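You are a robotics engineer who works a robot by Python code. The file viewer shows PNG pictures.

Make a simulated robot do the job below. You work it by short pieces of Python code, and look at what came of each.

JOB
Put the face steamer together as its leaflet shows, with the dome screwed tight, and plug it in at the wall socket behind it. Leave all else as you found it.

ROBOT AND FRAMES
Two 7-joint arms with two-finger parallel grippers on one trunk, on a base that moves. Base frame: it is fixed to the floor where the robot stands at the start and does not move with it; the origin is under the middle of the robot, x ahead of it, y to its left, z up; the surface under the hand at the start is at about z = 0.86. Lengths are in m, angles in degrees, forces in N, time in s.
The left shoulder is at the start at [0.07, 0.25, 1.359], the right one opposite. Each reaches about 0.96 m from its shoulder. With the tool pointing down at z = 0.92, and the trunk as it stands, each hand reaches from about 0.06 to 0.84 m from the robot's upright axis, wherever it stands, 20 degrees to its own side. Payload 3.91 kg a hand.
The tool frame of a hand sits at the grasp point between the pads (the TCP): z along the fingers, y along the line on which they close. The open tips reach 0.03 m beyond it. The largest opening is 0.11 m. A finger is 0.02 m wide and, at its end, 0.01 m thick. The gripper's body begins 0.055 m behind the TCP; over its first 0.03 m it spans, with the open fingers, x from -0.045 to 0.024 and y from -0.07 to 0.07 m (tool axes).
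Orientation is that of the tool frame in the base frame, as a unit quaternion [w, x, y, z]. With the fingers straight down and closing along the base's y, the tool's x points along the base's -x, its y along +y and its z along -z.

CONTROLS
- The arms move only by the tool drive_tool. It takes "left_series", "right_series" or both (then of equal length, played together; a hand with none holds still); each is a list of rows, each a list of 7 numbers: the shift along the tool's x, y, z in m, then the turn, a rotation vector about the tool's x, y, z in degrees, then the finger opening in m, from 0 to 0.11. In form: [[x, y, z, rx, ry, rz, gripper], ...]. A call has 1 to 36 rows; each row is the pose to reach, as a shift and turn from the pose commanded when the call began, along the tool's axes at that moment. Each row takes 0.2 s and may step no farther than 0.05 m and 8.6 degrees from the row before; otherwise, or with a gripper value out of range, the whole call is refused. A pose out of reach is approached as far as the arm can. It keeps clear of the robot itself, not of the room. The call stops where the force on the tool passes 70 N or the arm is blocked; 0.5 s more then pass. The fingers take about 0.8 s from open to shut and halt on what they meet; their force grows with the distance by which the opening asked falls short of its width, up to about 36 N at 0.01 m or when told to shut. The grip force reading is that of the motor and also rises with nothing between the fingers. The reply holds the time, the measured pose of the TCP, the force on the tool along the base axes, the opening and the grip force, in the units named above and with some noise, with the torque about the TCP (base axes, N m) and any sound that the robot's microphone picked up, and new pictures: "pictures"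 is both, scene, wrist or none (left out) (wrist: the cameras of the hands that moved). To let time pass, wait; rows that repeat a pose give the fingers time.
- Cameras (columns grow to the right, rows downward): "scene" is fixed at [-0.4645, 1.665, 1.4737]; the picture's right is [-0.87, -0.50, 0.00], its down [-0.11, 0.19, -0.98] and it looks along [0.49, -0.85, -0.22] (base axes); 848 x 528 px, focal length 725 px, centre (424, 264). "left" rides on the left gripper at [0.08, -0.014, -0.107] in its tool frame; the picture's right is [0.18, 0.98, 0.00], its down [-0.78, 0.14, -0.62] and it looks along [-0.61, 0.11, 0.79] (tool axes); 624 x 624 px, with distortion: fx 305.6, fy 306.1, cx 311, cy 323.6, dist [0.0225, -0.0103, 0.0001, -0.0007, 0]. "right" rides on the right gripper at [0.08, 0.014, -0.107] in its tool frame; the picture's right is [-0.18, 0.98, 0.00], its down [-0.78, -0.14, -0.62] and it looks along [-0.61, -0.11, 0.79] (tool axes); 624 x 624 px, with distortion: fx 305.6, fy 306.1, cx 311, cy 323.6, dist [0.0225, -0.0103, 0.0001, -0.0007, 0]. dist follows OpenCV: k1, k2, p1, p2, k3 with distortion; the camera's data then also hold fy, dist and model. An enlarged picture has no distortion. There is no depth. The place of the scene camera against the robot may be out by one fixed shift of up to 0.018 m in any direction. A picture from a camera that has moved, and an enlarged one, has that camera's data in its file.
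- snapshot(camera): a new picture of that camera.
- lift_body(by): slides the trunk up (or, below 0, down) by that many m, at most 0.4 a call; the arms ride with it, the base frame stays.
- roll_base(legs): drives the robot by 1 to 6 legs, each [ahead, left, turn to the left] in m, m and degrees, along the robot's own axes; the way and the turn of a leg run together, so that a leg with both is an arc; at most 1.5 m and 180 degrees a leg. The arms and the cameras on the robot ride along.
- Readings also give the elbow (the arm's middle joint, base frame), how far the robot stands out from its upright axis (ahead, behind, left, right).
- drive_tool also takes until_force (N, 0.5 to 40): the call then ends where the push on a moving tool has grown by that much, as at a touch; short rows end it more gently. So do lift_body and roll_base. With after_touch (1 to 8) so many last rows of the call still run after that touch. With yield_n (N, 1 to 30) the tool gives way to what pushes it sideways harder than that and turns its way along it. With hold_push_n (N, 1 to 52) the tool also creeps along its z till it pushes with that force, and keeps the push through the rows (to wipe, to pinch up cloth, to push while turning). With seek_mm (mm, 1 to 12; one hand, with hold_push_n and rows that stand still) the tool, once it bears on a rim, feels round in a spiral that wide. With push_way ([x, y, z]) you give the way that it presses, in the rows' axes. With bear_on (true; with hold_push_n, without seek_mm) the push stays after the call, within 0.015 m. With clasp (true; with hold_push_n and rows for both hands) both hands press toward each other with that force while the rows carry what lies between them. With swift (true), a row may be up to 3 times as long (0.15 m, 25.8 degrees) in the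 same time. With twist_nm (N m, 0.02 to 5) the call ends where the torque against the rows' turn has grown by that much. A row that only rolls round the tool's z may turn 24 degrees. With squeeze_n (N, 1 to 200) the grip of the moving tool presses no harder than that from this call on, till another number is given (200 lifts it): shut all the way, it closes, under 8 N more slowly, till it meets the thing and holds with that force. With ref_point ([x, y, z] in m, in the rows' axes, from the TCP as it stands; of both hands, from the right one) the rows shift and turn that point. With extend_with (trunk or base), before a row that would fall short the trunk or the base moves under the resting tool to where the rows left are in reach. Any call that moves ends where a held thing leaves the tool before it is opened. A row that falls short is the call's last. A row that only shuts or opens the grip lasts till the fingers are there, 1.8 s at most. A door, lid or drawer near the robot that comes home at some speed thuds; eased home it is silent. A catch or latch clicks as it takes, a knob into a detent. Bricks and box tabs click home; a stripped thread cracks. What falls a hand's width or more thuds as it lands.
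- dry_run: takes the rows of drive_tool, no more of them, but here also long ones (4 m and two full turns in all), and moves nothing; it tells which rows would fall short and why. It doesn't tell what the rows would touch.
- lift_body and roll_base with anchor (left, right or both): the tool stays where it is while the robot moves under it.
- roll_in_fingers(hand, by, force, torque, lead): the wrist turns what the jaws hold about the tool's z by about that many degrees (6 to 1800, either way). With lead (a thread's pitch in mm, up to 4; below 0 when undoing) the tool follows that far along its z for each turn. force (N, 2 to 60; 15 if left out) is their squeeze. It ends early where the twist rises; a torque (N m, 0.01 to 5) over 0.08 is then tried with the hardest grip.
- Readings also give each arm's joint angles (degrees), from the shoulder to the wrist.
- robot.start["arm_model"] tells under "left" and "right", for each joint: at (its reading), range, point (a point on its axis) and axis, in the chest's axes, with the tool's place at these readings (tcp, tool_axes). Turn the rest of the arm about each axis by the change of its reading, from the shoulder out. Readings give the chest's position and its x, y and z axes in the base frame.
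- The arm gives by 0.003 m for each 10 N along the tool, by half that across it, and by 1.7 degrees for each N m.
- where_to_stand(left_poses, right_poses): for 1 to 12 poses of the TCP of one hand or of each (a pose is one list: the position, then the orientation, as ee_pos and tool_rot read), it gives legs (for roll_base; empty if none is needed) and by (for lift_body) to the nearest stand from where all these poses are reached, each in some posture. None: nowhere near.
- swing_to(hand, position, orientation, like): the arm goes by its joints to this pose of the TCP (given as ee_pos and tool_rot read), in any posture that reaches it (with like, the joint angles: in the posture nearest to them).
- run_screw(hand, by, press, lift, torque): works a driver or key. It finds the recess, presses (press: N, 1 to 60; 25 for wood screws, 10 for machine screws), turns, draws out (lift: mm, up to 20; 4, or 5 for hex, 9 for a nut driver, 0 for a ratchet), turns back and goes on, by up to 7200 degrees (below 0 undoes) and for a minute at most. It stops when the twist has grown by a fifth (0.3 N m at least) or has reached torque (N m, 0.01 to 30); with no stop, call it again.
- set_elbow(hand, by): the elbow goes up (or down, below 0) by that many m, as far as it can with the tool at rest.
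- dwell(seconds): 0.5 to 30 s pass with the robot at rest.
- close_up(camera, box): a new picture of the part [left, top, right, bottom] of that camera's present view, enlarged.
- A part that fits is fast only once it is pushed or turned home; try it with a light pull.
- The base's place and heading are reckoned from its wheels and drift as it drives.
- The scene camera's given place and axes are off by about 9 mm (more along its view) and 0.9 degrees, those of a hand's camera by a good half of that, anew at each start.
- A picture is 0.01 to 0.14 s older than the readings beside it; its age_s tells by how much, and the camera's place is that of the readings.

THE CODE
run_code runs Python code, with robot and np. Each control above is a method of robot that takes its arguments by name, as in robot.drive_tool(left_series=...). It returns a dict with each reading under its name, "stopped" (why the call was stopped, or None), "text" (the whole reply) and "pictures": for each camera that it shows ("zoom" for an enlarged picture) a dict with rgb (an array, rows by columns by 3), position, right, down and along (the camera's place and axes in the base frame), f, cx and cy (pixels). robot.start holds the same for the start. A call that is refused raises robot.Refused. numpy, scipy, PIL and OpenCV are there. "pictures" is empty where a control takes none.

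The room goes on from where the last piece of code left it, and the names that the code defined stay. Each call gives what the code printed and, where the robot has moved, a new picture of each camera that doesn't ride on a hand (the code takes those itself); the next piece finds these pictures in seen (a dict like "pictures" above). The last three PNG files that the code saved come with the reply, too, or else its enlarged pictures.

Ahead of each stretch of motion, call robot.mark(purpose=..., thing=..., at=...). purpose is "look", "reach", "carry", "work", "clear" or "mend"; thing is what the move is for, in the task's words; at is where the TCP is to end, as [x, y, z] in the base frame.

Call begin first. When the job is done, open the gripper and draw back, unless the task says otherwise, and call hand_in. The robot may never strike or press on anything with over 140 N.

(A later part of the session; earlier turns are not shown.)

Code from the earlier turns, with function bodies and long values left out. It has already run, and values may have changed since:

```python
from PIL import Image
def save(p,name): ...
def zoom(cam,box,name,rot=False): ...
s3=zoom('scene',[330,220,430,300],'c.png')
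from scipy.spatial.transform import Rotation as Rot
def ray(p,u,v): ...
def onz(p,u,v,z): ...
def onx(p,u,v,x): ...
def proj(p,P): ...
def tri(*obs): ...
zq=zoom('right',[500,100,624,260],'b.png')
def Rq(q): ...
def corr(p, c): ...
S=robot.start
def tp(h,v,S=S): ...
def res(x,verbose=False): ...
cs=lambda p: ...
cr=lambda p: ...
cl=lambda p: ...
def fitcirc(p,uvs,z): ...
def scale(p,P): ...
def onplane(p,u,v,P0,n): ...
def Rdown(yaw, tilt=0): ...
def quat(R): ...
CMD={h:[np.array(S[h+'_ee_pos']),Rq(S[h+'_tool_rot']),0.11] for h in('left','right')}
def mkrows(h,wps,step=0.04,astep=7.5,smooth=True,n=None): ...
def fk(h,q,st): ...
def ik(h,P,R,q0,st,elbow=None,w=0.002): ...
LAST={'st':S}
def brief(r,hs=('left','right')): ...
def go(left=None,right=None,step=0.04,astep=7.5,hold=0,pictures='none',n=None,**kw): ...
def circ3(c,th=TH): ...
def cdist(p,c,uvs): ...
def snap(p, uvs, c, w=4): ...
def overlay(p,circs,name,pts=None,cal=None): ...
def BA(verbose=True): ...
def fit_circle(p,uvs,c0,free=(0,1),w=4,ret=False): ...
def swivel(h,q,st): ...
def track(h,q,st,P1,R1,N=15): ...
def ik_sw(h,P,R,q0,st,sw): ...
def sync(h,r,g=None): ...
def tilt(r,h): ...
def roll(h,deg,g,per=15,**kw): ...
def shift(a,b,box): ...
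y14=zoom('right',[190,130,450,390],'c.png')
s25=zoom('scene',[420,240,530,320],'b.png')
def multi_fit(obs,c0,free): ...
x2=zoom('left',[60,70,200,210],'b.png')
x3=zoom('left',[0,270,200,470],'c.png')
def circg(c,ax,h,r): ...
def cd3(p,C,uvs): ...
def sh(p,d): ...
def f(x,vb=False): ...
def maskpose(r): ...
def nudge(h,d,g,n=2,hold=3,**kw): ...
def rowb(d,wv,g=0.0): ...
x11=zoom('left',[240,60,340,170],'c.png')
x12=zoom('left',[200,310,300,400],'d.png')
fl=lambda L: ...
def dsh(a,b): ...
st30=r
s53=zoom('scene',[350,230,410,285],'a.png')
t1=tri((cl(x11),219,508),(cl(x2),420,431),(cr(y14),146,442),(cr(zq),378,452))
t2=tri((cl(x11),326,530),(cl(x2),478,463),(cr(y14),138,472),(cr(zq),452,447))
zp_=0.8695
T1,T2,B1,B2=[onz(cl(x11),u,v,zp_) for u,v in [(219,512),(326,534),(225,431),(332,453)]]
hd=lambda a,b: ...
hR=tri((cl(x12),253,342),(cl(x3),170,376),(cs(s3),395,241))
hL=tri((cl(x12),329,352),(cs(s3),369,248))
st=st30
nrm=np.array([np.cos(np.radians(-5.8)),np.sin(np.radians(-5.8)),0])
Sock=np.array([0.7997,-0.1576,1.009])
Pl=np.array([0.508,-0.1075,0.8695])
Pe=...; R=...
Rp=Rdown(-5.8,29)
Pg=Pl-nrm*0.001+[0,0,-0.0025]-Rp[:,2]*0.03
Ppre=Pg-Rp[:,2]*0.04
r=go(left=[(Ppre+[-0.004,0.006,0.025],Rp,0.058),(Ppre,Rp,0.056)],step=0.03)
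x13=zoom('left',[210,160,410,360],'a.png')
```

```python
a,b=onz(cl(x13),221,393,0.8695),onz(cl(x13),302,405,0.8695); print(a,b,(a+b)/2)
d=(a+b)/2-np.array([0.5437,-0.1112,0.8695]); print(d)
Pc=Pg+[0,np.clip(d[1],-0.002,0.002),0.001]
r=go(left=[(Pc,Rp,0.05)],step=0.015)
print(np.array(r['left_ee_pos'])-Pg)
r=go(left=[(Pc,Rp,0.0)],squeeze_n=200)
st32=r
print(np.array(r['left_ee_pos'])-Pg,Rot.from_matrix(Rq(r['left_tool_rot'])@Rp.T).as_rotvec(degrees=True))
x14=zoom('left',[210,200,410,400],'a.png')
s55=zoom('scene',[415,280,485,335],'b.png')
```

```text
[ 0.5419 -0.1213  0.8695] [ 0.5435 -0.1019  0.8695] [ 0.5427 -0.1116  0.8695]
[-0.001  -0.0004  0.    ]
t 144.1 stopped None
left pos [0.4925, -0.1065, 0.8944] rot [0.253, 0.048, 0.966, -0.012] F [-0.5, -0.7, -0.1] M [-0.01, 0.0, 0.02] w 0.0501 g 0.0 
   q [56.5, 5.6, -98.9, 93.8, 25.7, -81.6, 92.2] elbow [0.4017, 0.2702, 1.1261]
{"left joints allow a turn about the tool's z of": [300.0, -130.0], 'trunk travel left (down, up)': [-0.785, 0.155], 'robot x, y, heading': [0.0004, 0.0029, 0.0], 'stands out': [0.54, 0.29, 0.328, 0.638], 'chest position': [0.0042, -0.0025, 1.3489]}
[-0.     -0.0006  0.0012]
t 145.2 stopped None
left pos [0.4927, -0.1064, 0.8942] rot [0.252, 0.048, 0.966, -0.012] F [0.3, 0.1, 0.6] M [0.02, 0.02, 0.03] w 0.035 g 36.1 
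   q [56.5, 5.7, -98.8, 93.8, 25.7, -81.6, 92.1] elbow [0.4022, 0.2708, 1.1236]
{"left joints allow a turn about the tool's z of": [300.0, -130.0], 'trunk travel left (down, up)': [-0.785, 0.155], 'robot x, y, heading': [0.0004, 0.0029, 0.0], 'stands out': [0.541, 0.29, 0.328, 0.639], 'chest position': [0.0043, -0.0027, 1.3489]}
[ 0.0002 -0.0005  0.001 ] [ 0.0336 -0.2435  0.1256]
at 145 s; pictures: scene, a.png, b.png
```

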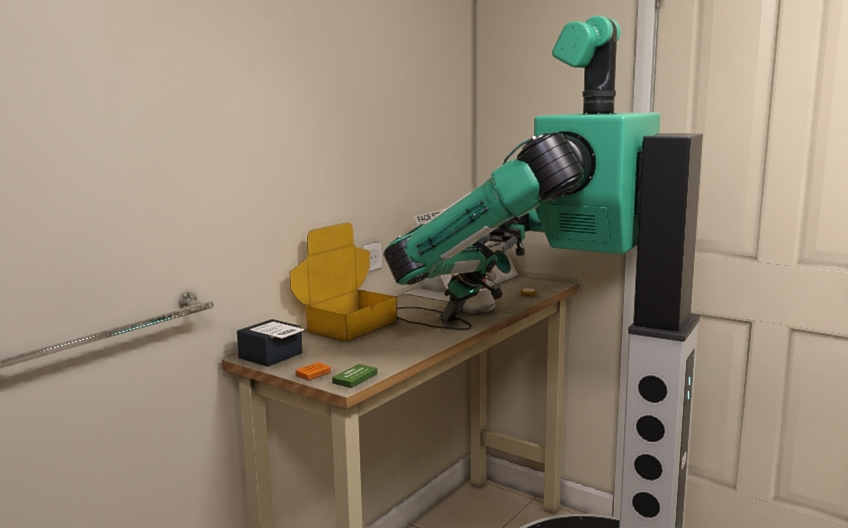

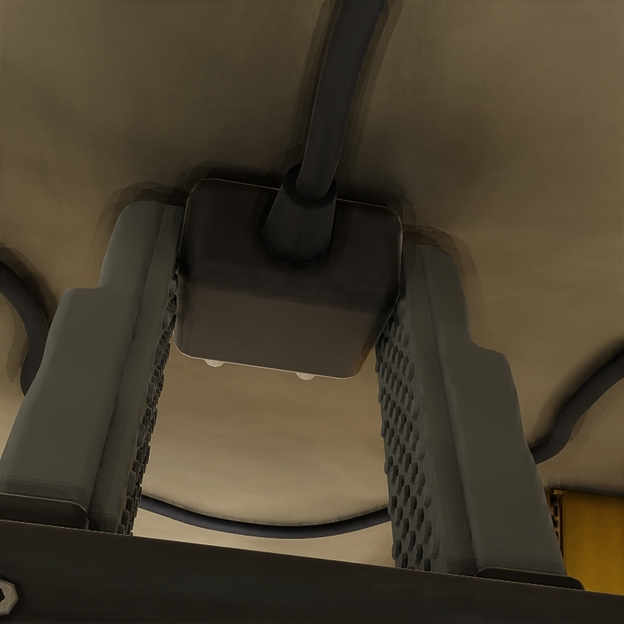

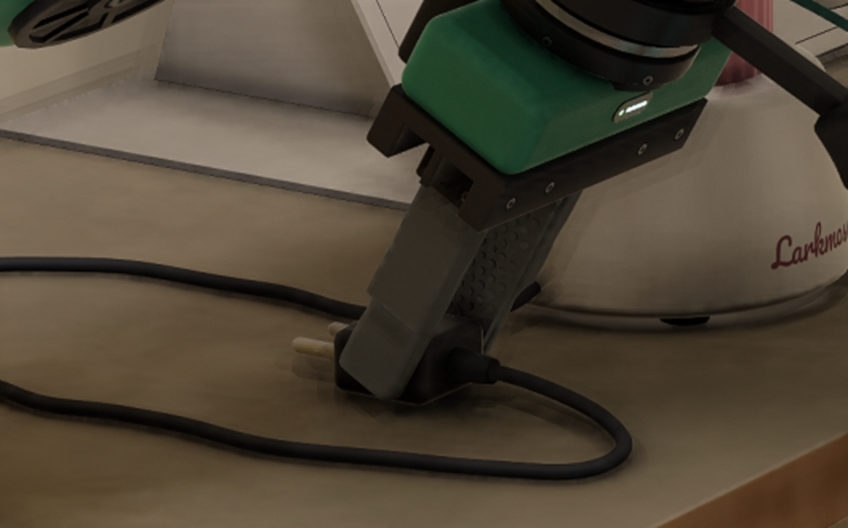

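```python
print('flap',tri((cl(x12),555,280),(cs(s53),330,345)))
a,b=onz(cl(x14),214,363,0.8695),onz(cl(x14),306,376,0.8695); print(a,b,(a+b)/2)
offP=np.array([0.0506,-0.005,-0.0248])
Pin=Sock-nrm*0.03-offP; print(Pin)
robot.mark(purpose='carry',thing='plug',at=list(map(float,Sock+nrm*0.018-offP)))
P=CMD['left'][0]
wps=[(P+[0.008,0.008,0.05],Rp,0),([0.59,-0.098,1.01],Rp,0),([0.67,-0.135,1.034],Rp,0),(Pin,Rp,0)]
print(robot.dry_run(left_series=mkrows('left',wps+[(Pin+nrm*0.055,Rp,0)],0.03))['text'])
r=go(left=wps,step=0.028)
st33=r
print(np.array(r['left_ee_pos'])-Pin,Rot.from_matrix(Rq(r['left_tool_rot'])@Rp.T).as_rotvec(degrees=True))
x15=zoom('left',[240,240,380,380],'a.png')
s56=zoom('scene',[355,225,435,290],'b.png')
pl4=robot.snapshot(camera='left')['pictures']['left']; save(pl4,'c.png')
```

```text
flap (array([ 0.768 , -0.0921,  0.9972]), [0.0007, 0.0007])
[ 0.5441 -0.1193  0.8695] [ 0.5458 -0.1001  0.8695] [ 0.5449 -0.1097  0.8695]
[ 0.7193 -0.1496  1.0338]
every row is in reach
t 148.0 stopped None
left pos [0.7175, -0.1502, 1.0318] rot [0.252, 0.048, 0.966, -0.012] F [0.1, -0.2, 0.5] M [0.01, 0.03, -0.03] w 0.035 g 36.3 
   q [72.2, -6.1, -85.1, 59.1, 45.0, -72.2, 64.2] elbow [0.4507, 0.187, 1.231]
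{"left joints allow a turn about the tool's z of": [240.0, -130.0], 'trunk travel left (down, up)': [-0.785, 0.155], 'robot x, y, heading': [0.0004, 0.0029, 0.0], 'stands out': [0.743, 0.29, 0.313, 0.639], 'chest position': [0.0049, -0.0027, 1.3486]}
[-0.0018 -0.0006 -0.002 ] [ 0.0336 -0.2435  0.1256]
at 148 s; pictures: scene, a.png, b.png, c.png
```

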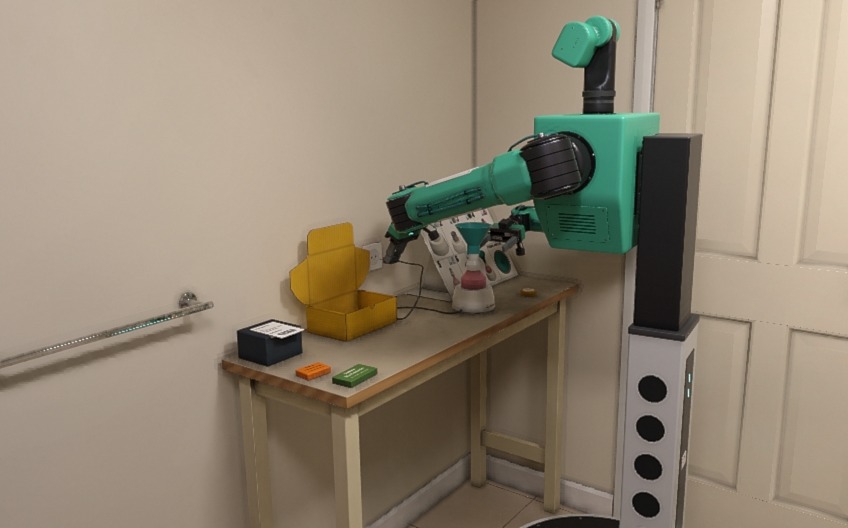

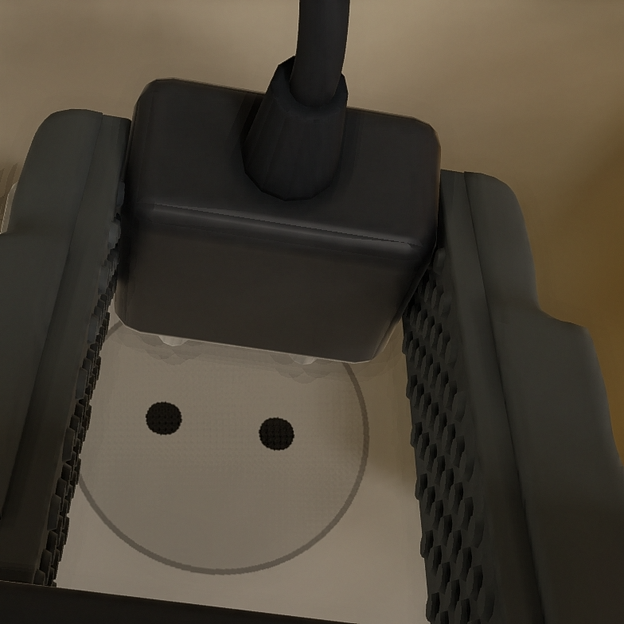

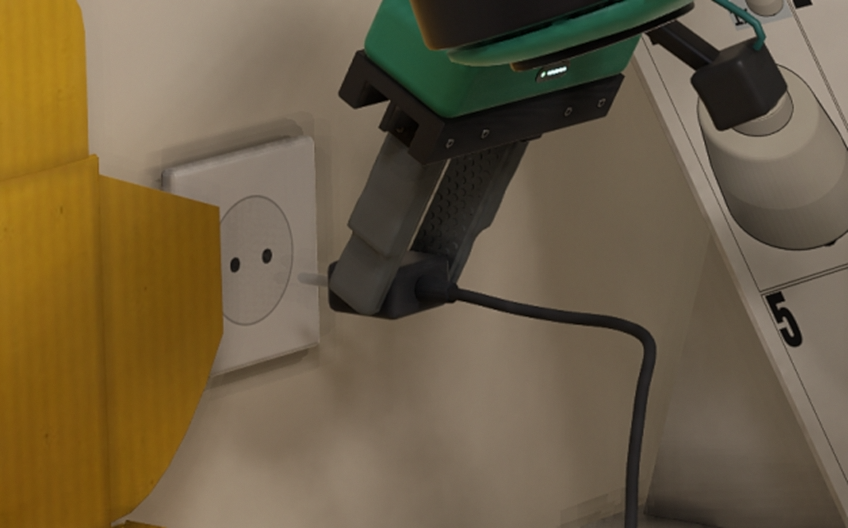

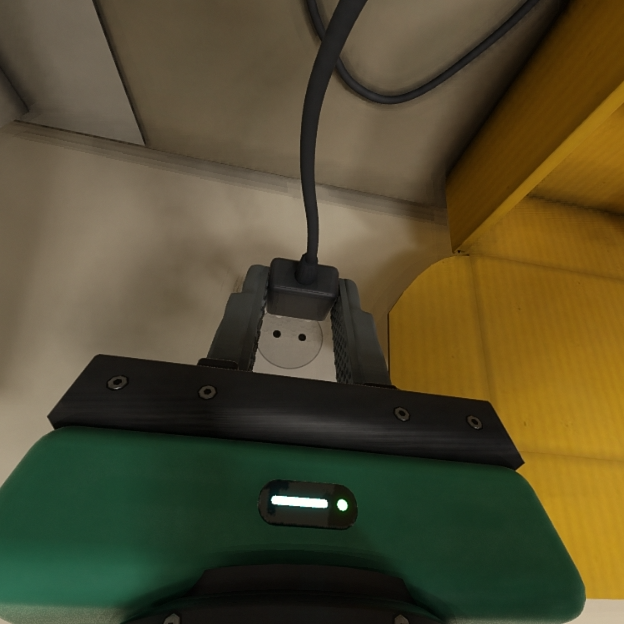

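```python
s57=zoom('scene',[362,240,402,272],'b.png')
x16=zoom('left',[262,295,332,365],'a.png')
HR=tri((cl(x15),164,418),(cs(s56),267,256)); HL=tri((cl(x15),276,434),(cs(s56),235,264)); print(HR,HL)
TL=tri((cl(x15),305,354),(cs(s56),302,277)); print(TL)
print('pred tips',np.array(st33['left_ee_pos'])+offP)
print(onz(cl(x15),172,335,TL[0][2]))
```

```text
(array([ 0.798 , -0.1662,  1.0096]), [0.0002, 0.0002]) (array([ 0.8002, -0.1476,  1.0097]), [0.0004, 0.0004])
(array([ 0.7674, -0.1445,  1.0088]), [0.0, 0.0])
pred tips [ 0.7681 -0.1552  1.007 ]
[ 0.7658 -0.1638  1.0088]
at 148 s; pictures: b.png, a.png
```

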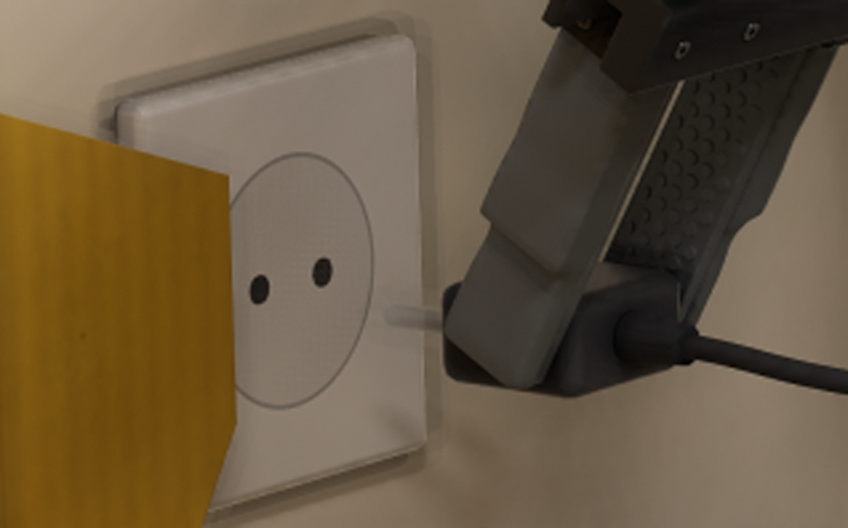

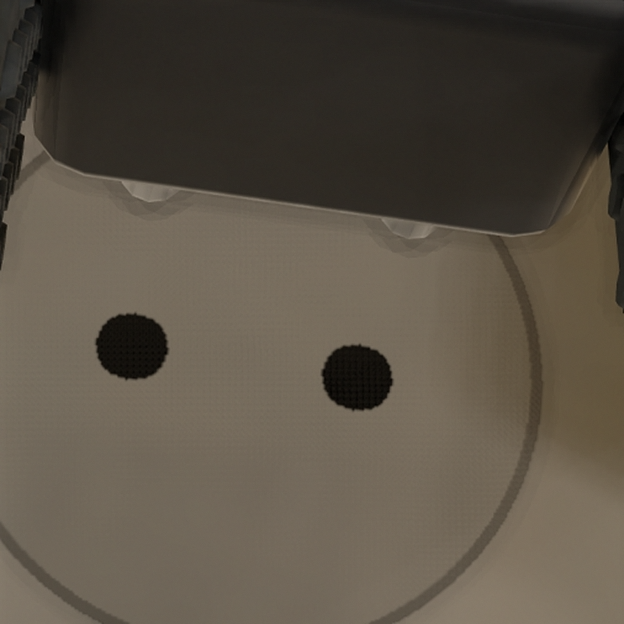

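```python
P=CMD['left'][0]
r=go(left=[(P+nrm*0.0265+[0,0.0002,0.0009],Rp,0)],step=0.012)
st34=r
s58=zoom('scene',[362,240,402,272],'b.png')
x17=zoom('left',[262,285,332,355],'a.png')
```

```text
t 149.1 stopped None
left pos [0.7441, -0.1513, 1.0349] rot [0.252, 0.048, 0.966, -0.012] F [0.1, -1.1, -1.0] M [0.01, 0.0, 0.03] w 0.035 g 35.8 
   q [72.7, -8.7, -83.9, 51.5, 46.1, -69.6, 59.7] elbow [0.445, 0.1711, 1.234]
{"left joints allow a turn about the tool's z of": [240.0, -130.0], 'trunk travel left (down, up)': [-0.785, 0.155], 'robot x, y, heading': [0.0004, 0.0029, 0.0], 'stands out': [0.769, 0.29, 0.315, 0.639], 'chest position': [0.0051, -0.0035, 1.3486]}
at 149 s; pictures: scene, b.png, a.png
```

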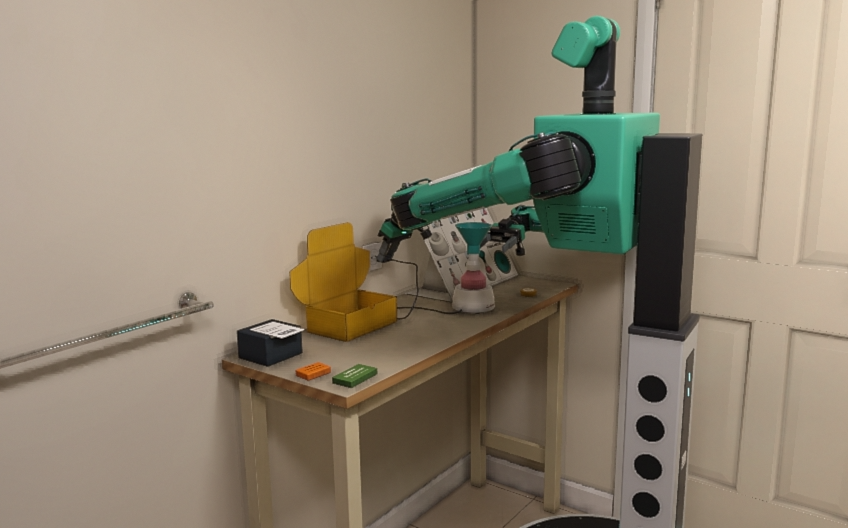

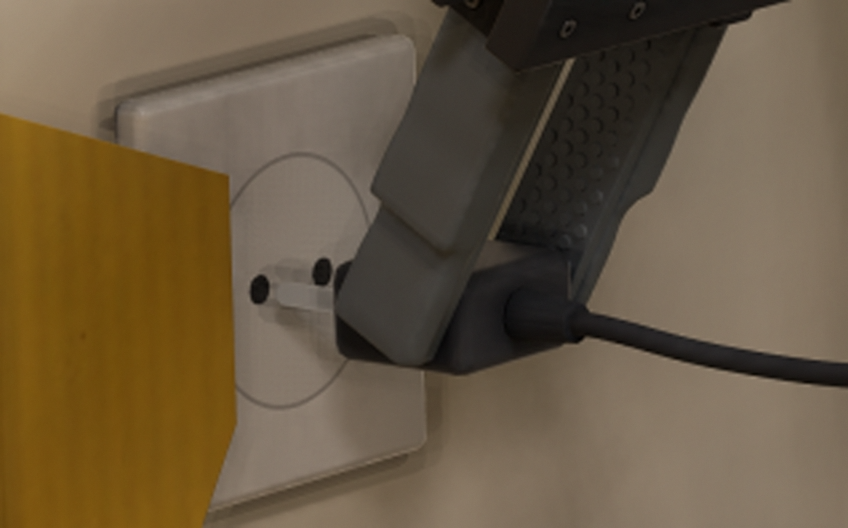

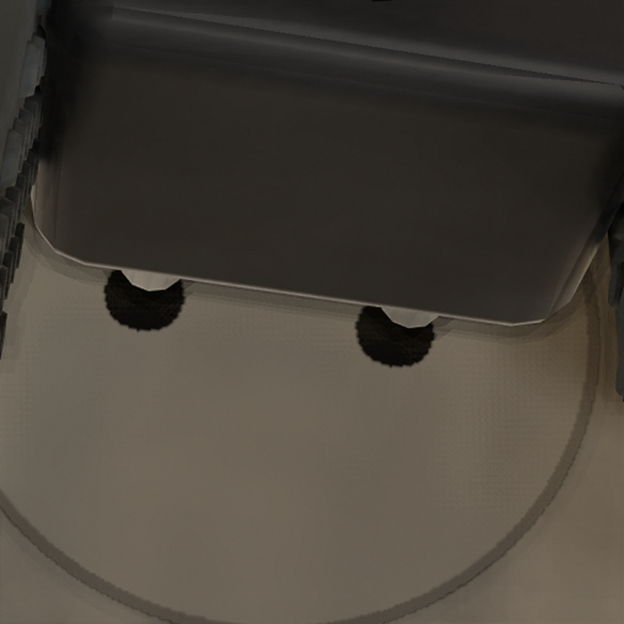

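```python
robot.mark(purpose='work',thing='plug',at=list(map(float,np.array(st34['left_ee_pos'])+nrm*0.023)))
P=CMD['left'][0]
r=go(left=[(P+nrm*0.029+[0,-0.0003,0],Rp,0)],step=0.004,until_force=22)
st35=r
print('went',(np.array(r['left_ee_pos'])-np.array(st34['left_ee_pos']))@nrm)
s59=zoom('scene',[362,240,402,272],'b.png')
x18=zoom('left',[240,240,380,380],'a.png')
```

```text
t 151.4 stopped stopped in row 8 (left hand): the force on the tool changed by as much as was asked; the commanded pose now lies on the row's line, as far along as the tool got
left pos [0.764, -0.1542, 1.0345] rot [0.246, 0.046, 0.968, -0.011] F [-6.1, 2.1, 0.2] M [0.0, 0.13, 0.02] w 0.035 g 35.9 
   q [73.2, -12.4, -82.2, 42.3, 47.5, -67.5, 54.6] elbow [0.4403, 0.1467, 1.2418]
{"left joints allow a turn about the tool's z of": [230.0, -130.0], 'trunk travel left (down, up)': [-0.784, 0.156], 'robot x, y, heading': [0.0007, 0.0029, 0.0], 'stands out': [0.789, 0.29, 0.318, 0.639], 'chest position': [0.0043, -0.0035, 1.3482], 'stopped in row 8 (left hand)': "the force on the tool changed by as much as was asked; the commanded pose now lies on the row's line, as far along as the tool got"}
went 0.020091189367523462
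at 151 s; pictures: scene, b.png, a.png
```

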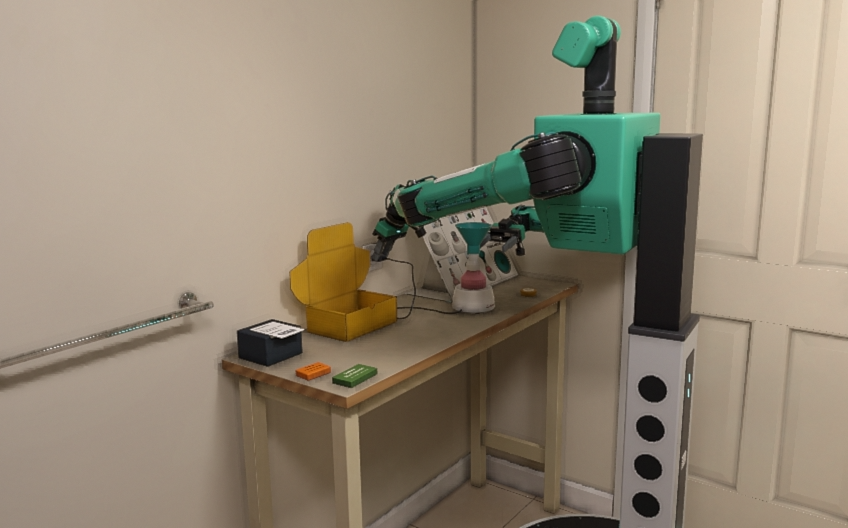

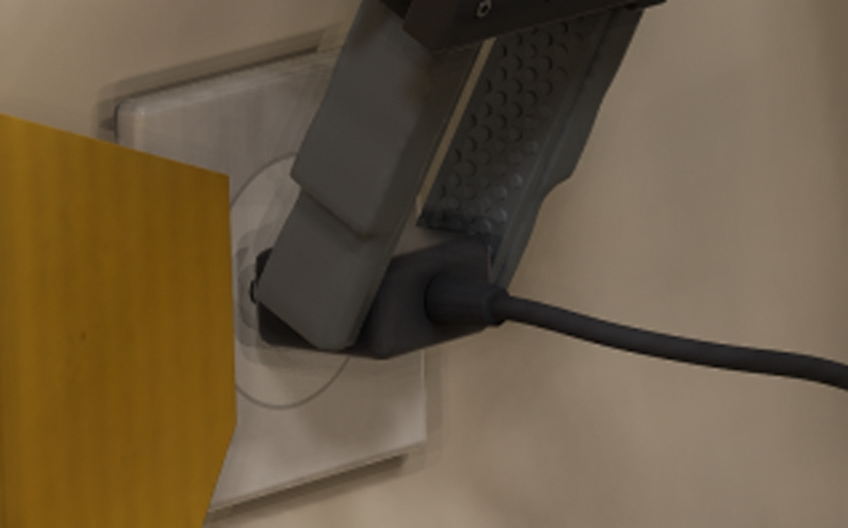

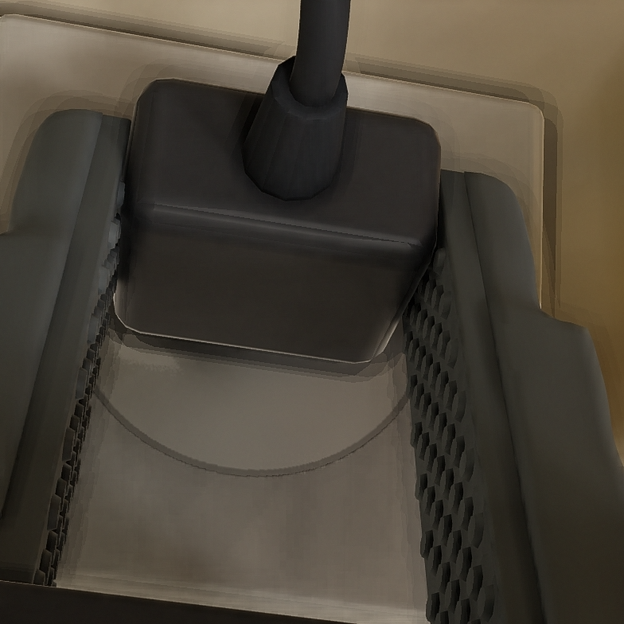

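```python
way=[float(x) for x in Rq(st35['left_tool_rot']).T@nrm]
r=robot.drive_tool(left_series=[[0,0,0,0,0,0,0.0]]*7,hold_push_n=36,push_way=way,pictures='none'); sync('left',r,0); LAST['st']=r; brief(r,('left',)); print(r.get('left_mean force'))
st36=r
print('went',(np.array(r['left_ee_pos'])-np.array(st34['left_ee_pos']))@nrm)
s60=zoom('scene',[362,240,402,272],'b.png')
x19=zoom('left',[240,240,380,380],'a.png')
```

```text
t 153.0 stopped None
left pos [0.7672, -0.1546, 1.0349] rot [0.242, 0.046, 0.969, -0.009] F [-35.1, 12.5, -1.7] M [0.15, 0.54, 0.15] w 0.035 g 35.8 
   q [73.3, -14.6, -81.4, 37.3, 48.3, -66.3, 51.6] elbow [0.4392, 0.129, 1.2431]
{"left joints allow a turn about the tool's z of": [220.0, -130.0], 'trunk travel left (down, up)': [-0.784, 0.156], 'robot x, y, heading': [0.0002, 0.003, 0.0], 'stands out': [0.793, 0.29, 0.322, 0.637], 'chest position': [-0.001, -0.0009, 1.3497], 'heard': 'snap'}
[-25.2, 8.98, -1.93]
went 0.023315230154648738
at 153 s; pictures: scene, b.png, a.png
```

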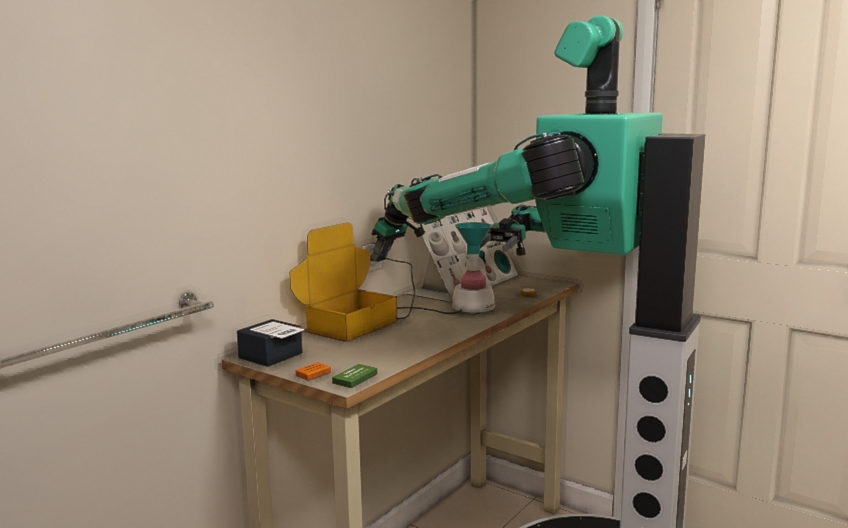

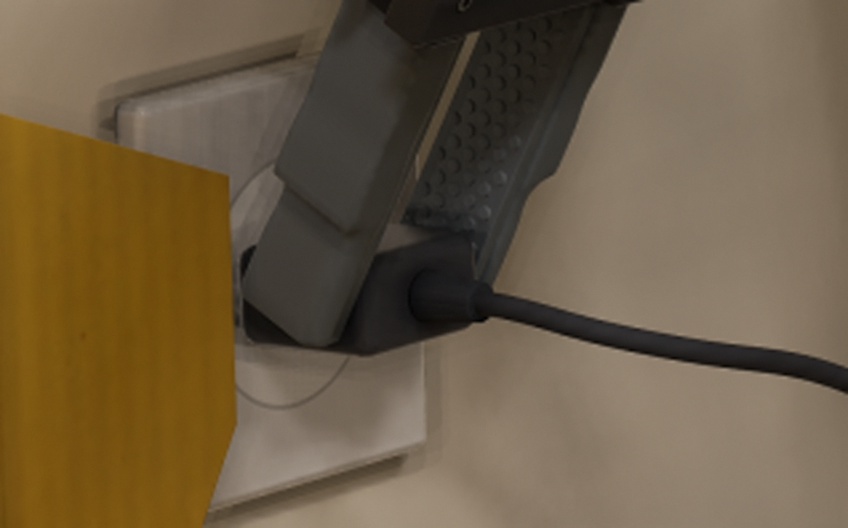

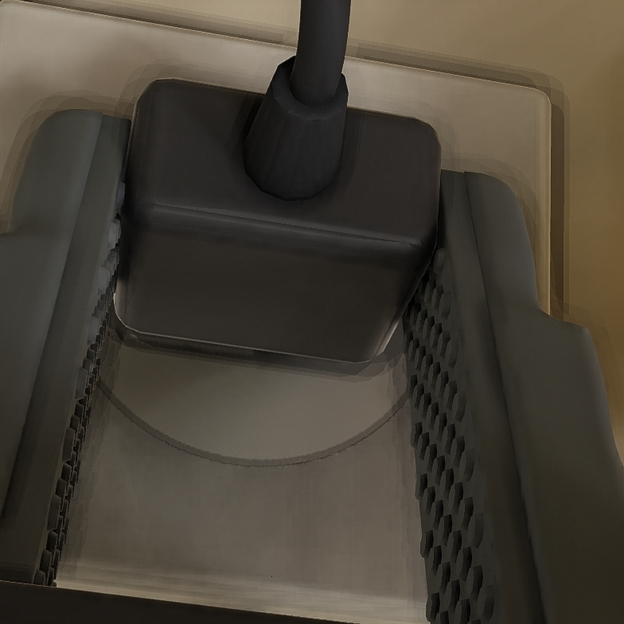

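```python
robot.mark(purpose='clear',thing='plug',at=[0.62,-0.07,1.13])
r=robot.drive_tool(left_series=[[0,0,0,0,0,0,0.0]]*5,hold_push_n=4,push_way=way,pictures='none'); sync('left',r,0); LAST['st']=r; brief(r,('left',))
assert r['left_ft_force'][0]>-10, 'still loaded'
r=robot.drive_tool(left_series=[[0,0,0,0,0,0,0.052]],pictures='none'); sync('left',r,0.052); LAST['st']=r; brief(r,('left',))
x20=zoom('left',[230,230,390,390],'a.png')
s61=zoom('scene',[362,240,402,272],'b.png')
```

```text
t 154.4 stopped None
left pos [0.7672, -0.1554, 1.0347] rot [0.251, 0.047, 0.967, -0.011] F [-2.1, 1.0, -3.3] M [0.01, 0.22, 0.12] w 0.035 g 35.9 
   q [73.0, -12.4, -81.8, 42.2, 46.7, -67.0, 54.4] elbow [0.4405, 0.1465, 1.2371]
{"left joints allow a turn about the tool's z of": [230.0, -130.0], 'trunk travel left (down, up)': [-0.784, 0.156], 'robot x, y, heading': [0.0004, 0.0028, 0.0], 'stands out': [0.793, 0.29, 0.318, 0.64], 'chest position': [0.0049, -0.0034, 1.349]}
t 156.3 stopped None
left pos [0.7668, -0.1538, 1.035] rot [0.252, 0.046, 0.966, -0.014] F [-0.7, -0.7, 0.0] M [0.02, 0.0, 0.07] w 0.0521 g 0.0 
   q [73.0, -12.2, -81.7, 42.6, 46.6, -66.9, 54.6] elbow [0.4419, 0.1449, 1.2383]
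{"left joints allow a turn about the tool's z of": [230.0, -130.0], 'trunk travel left (down, up)': [-0.784, 0.156], 'robot x, y, heading': [0.0004, 0.0029, 0.0], 'stands out': [0.794, 0.29, 0.317, 0.64], 'chest position': [0.0049, -0.0034, 1.3491]}
at 156 s; pictures: scene, a.png, b.png
```

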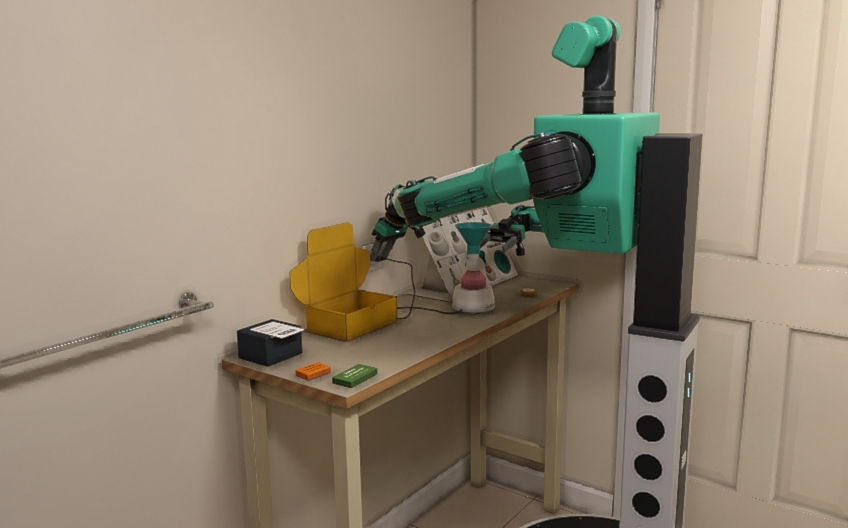

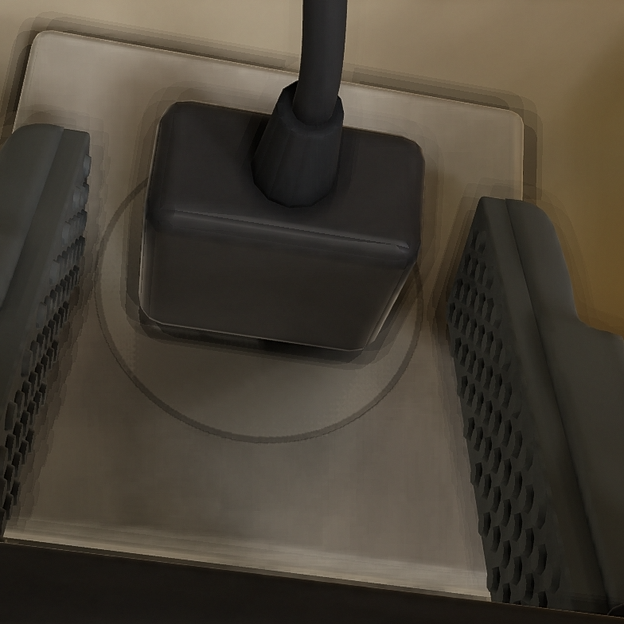

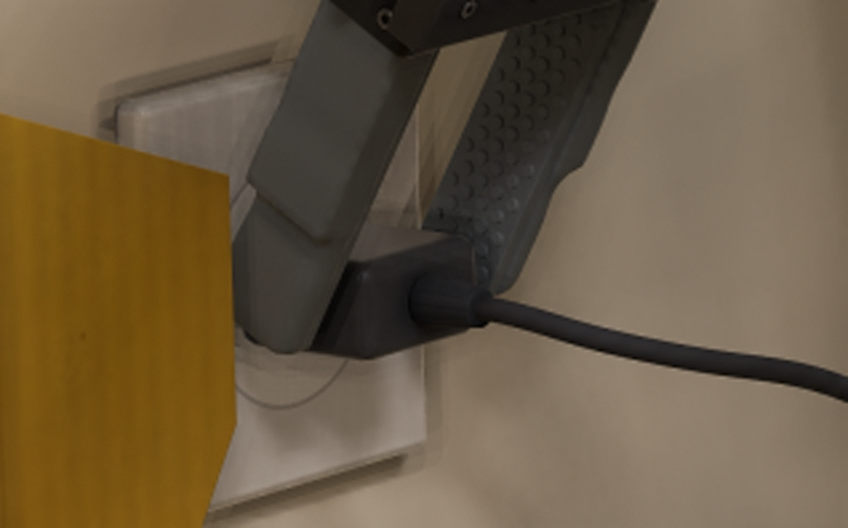

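```python
P,R,_=CMD['left']
r=go(left=[(P-R[:,2]*0.065,R,0.056),([0.68,-0.09,1.12],R,0.085),([0.59,-0.01,1.13],R,0.11)],step=0.035)
st37=r
pl5=robot.snapshot(camera='left')['pictures']['left']; Image.fromarray(pl5['rgb']).rotate(180).save('a.png')
s62=zoom('scene',[345,200,555,340],'b.png')
s63=zoom('scene',[362,240,402,272],'c.png')
```

```text
t 159.0 stopped None
left pos [0.5925, -0.0092, 1.1314] rot [0.256, 0.046, 0.966, -0.011] F [0.2, 0.5, 0.5] M [0.0, -0.04, -0.04] w 0.1097 g 0.0 
   q [73.5, 19.3, -79.0, 106.3, 47.3, -92.7, 75.8] elbow [0.4427, 0.3609, 1.243]
{"left joints allow a turn about the tool's z of": [270.0, -150.0], 'trunk travel left (down, up)': [-0.784, 0.156], 'robot x, y, heading': [0.0004, 0.0029, 0.0], 'stands out': [0.621, 0.29, 0.429, 0.639], 'chest position': [0.0044, -0.0018, 1.3479]}
at 159 s; pictures: scene, a.png, b.png, c.png
```

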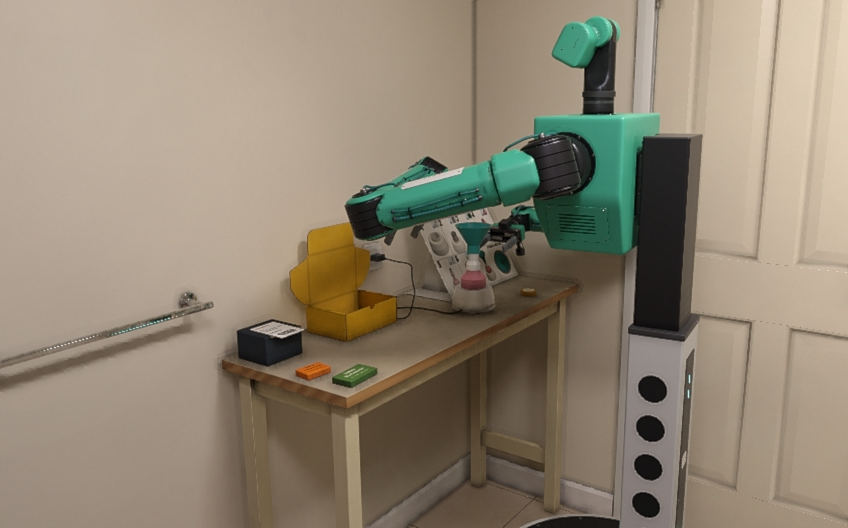

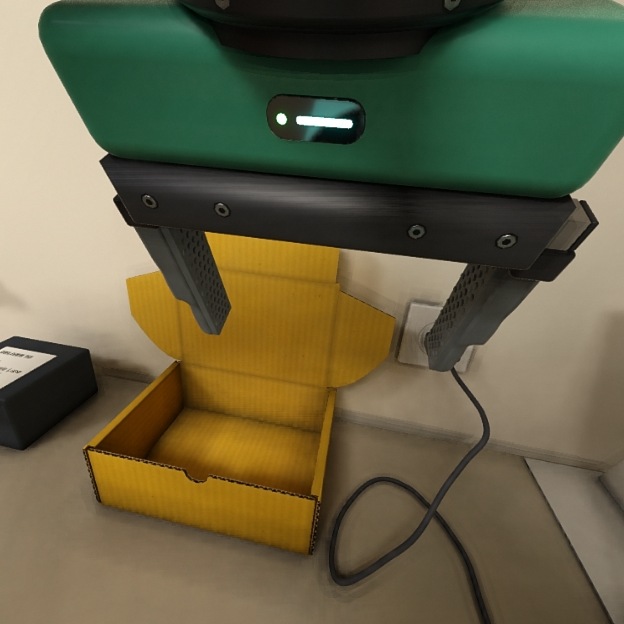

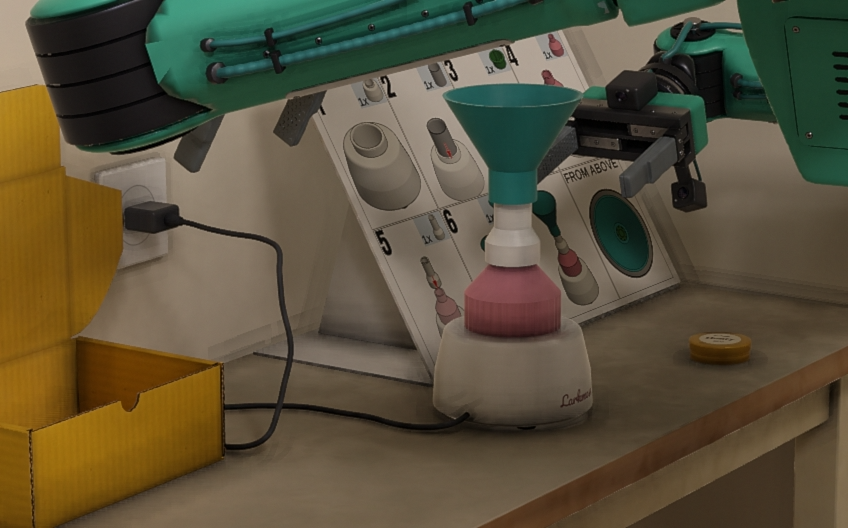

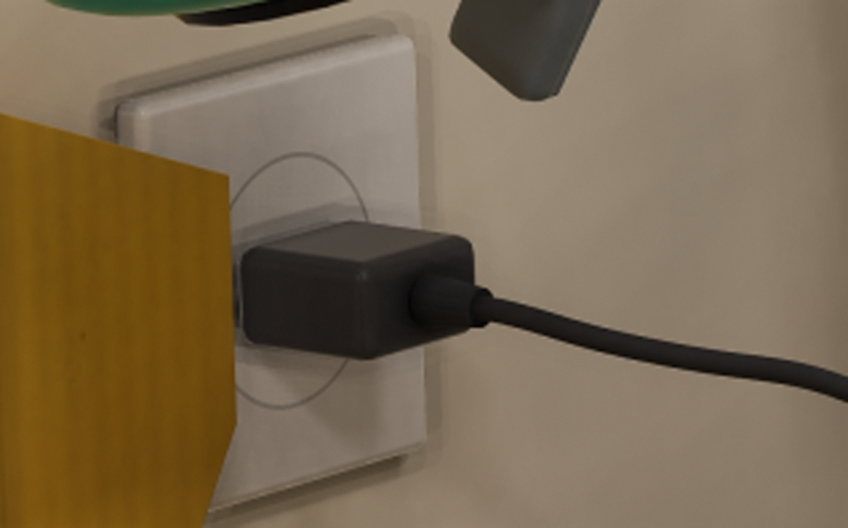

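```python
s64=zoom('scene',[420,240,530,320],'b.png')
A=s25['rgb'][190:510,250:580]; B=s64['rgb'][190:510,250:580]
Image.fromarray(np.hstack([A,B])).resize((1320,640),Image.LANCZOS).save('a.png')
now=robot.snapshot(camera='scene')['pictures']['scene']
for n_,box in (('box',(300,290,392,342)),('parcel',(232,315,306,368)),('soaps',(292,358,382,392)),('leaflet',(424,240,452,285)),('honey',(516,286,540,300))):
    print(n_,shift(S['pictures']['scene'],now,box))
```

```text
box [-0.05  0.07]
parcel [ 0.62 -0.06]
soaps [ 0.01 -0.01]
leaflet [0.03 0.42]
honey [0.02 0.65]
at 159 s; pictures: b.png, a.png
```

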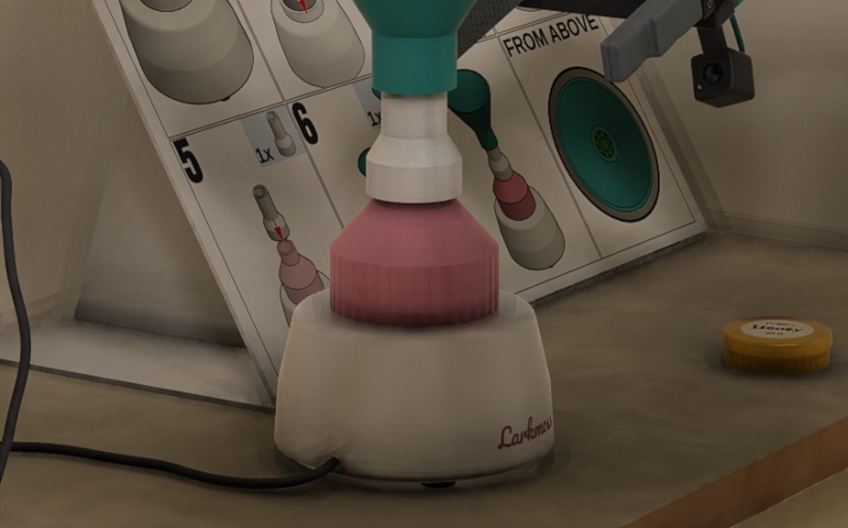

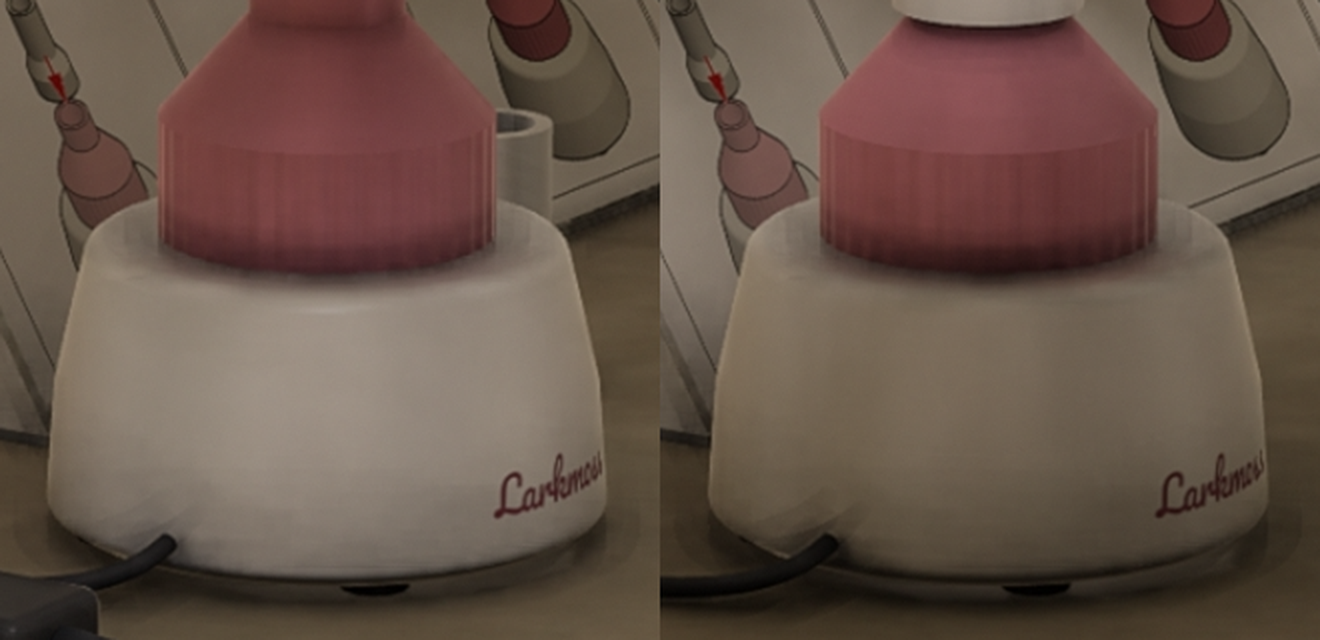

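Request:
hand_in()

```text
Handed in.
```

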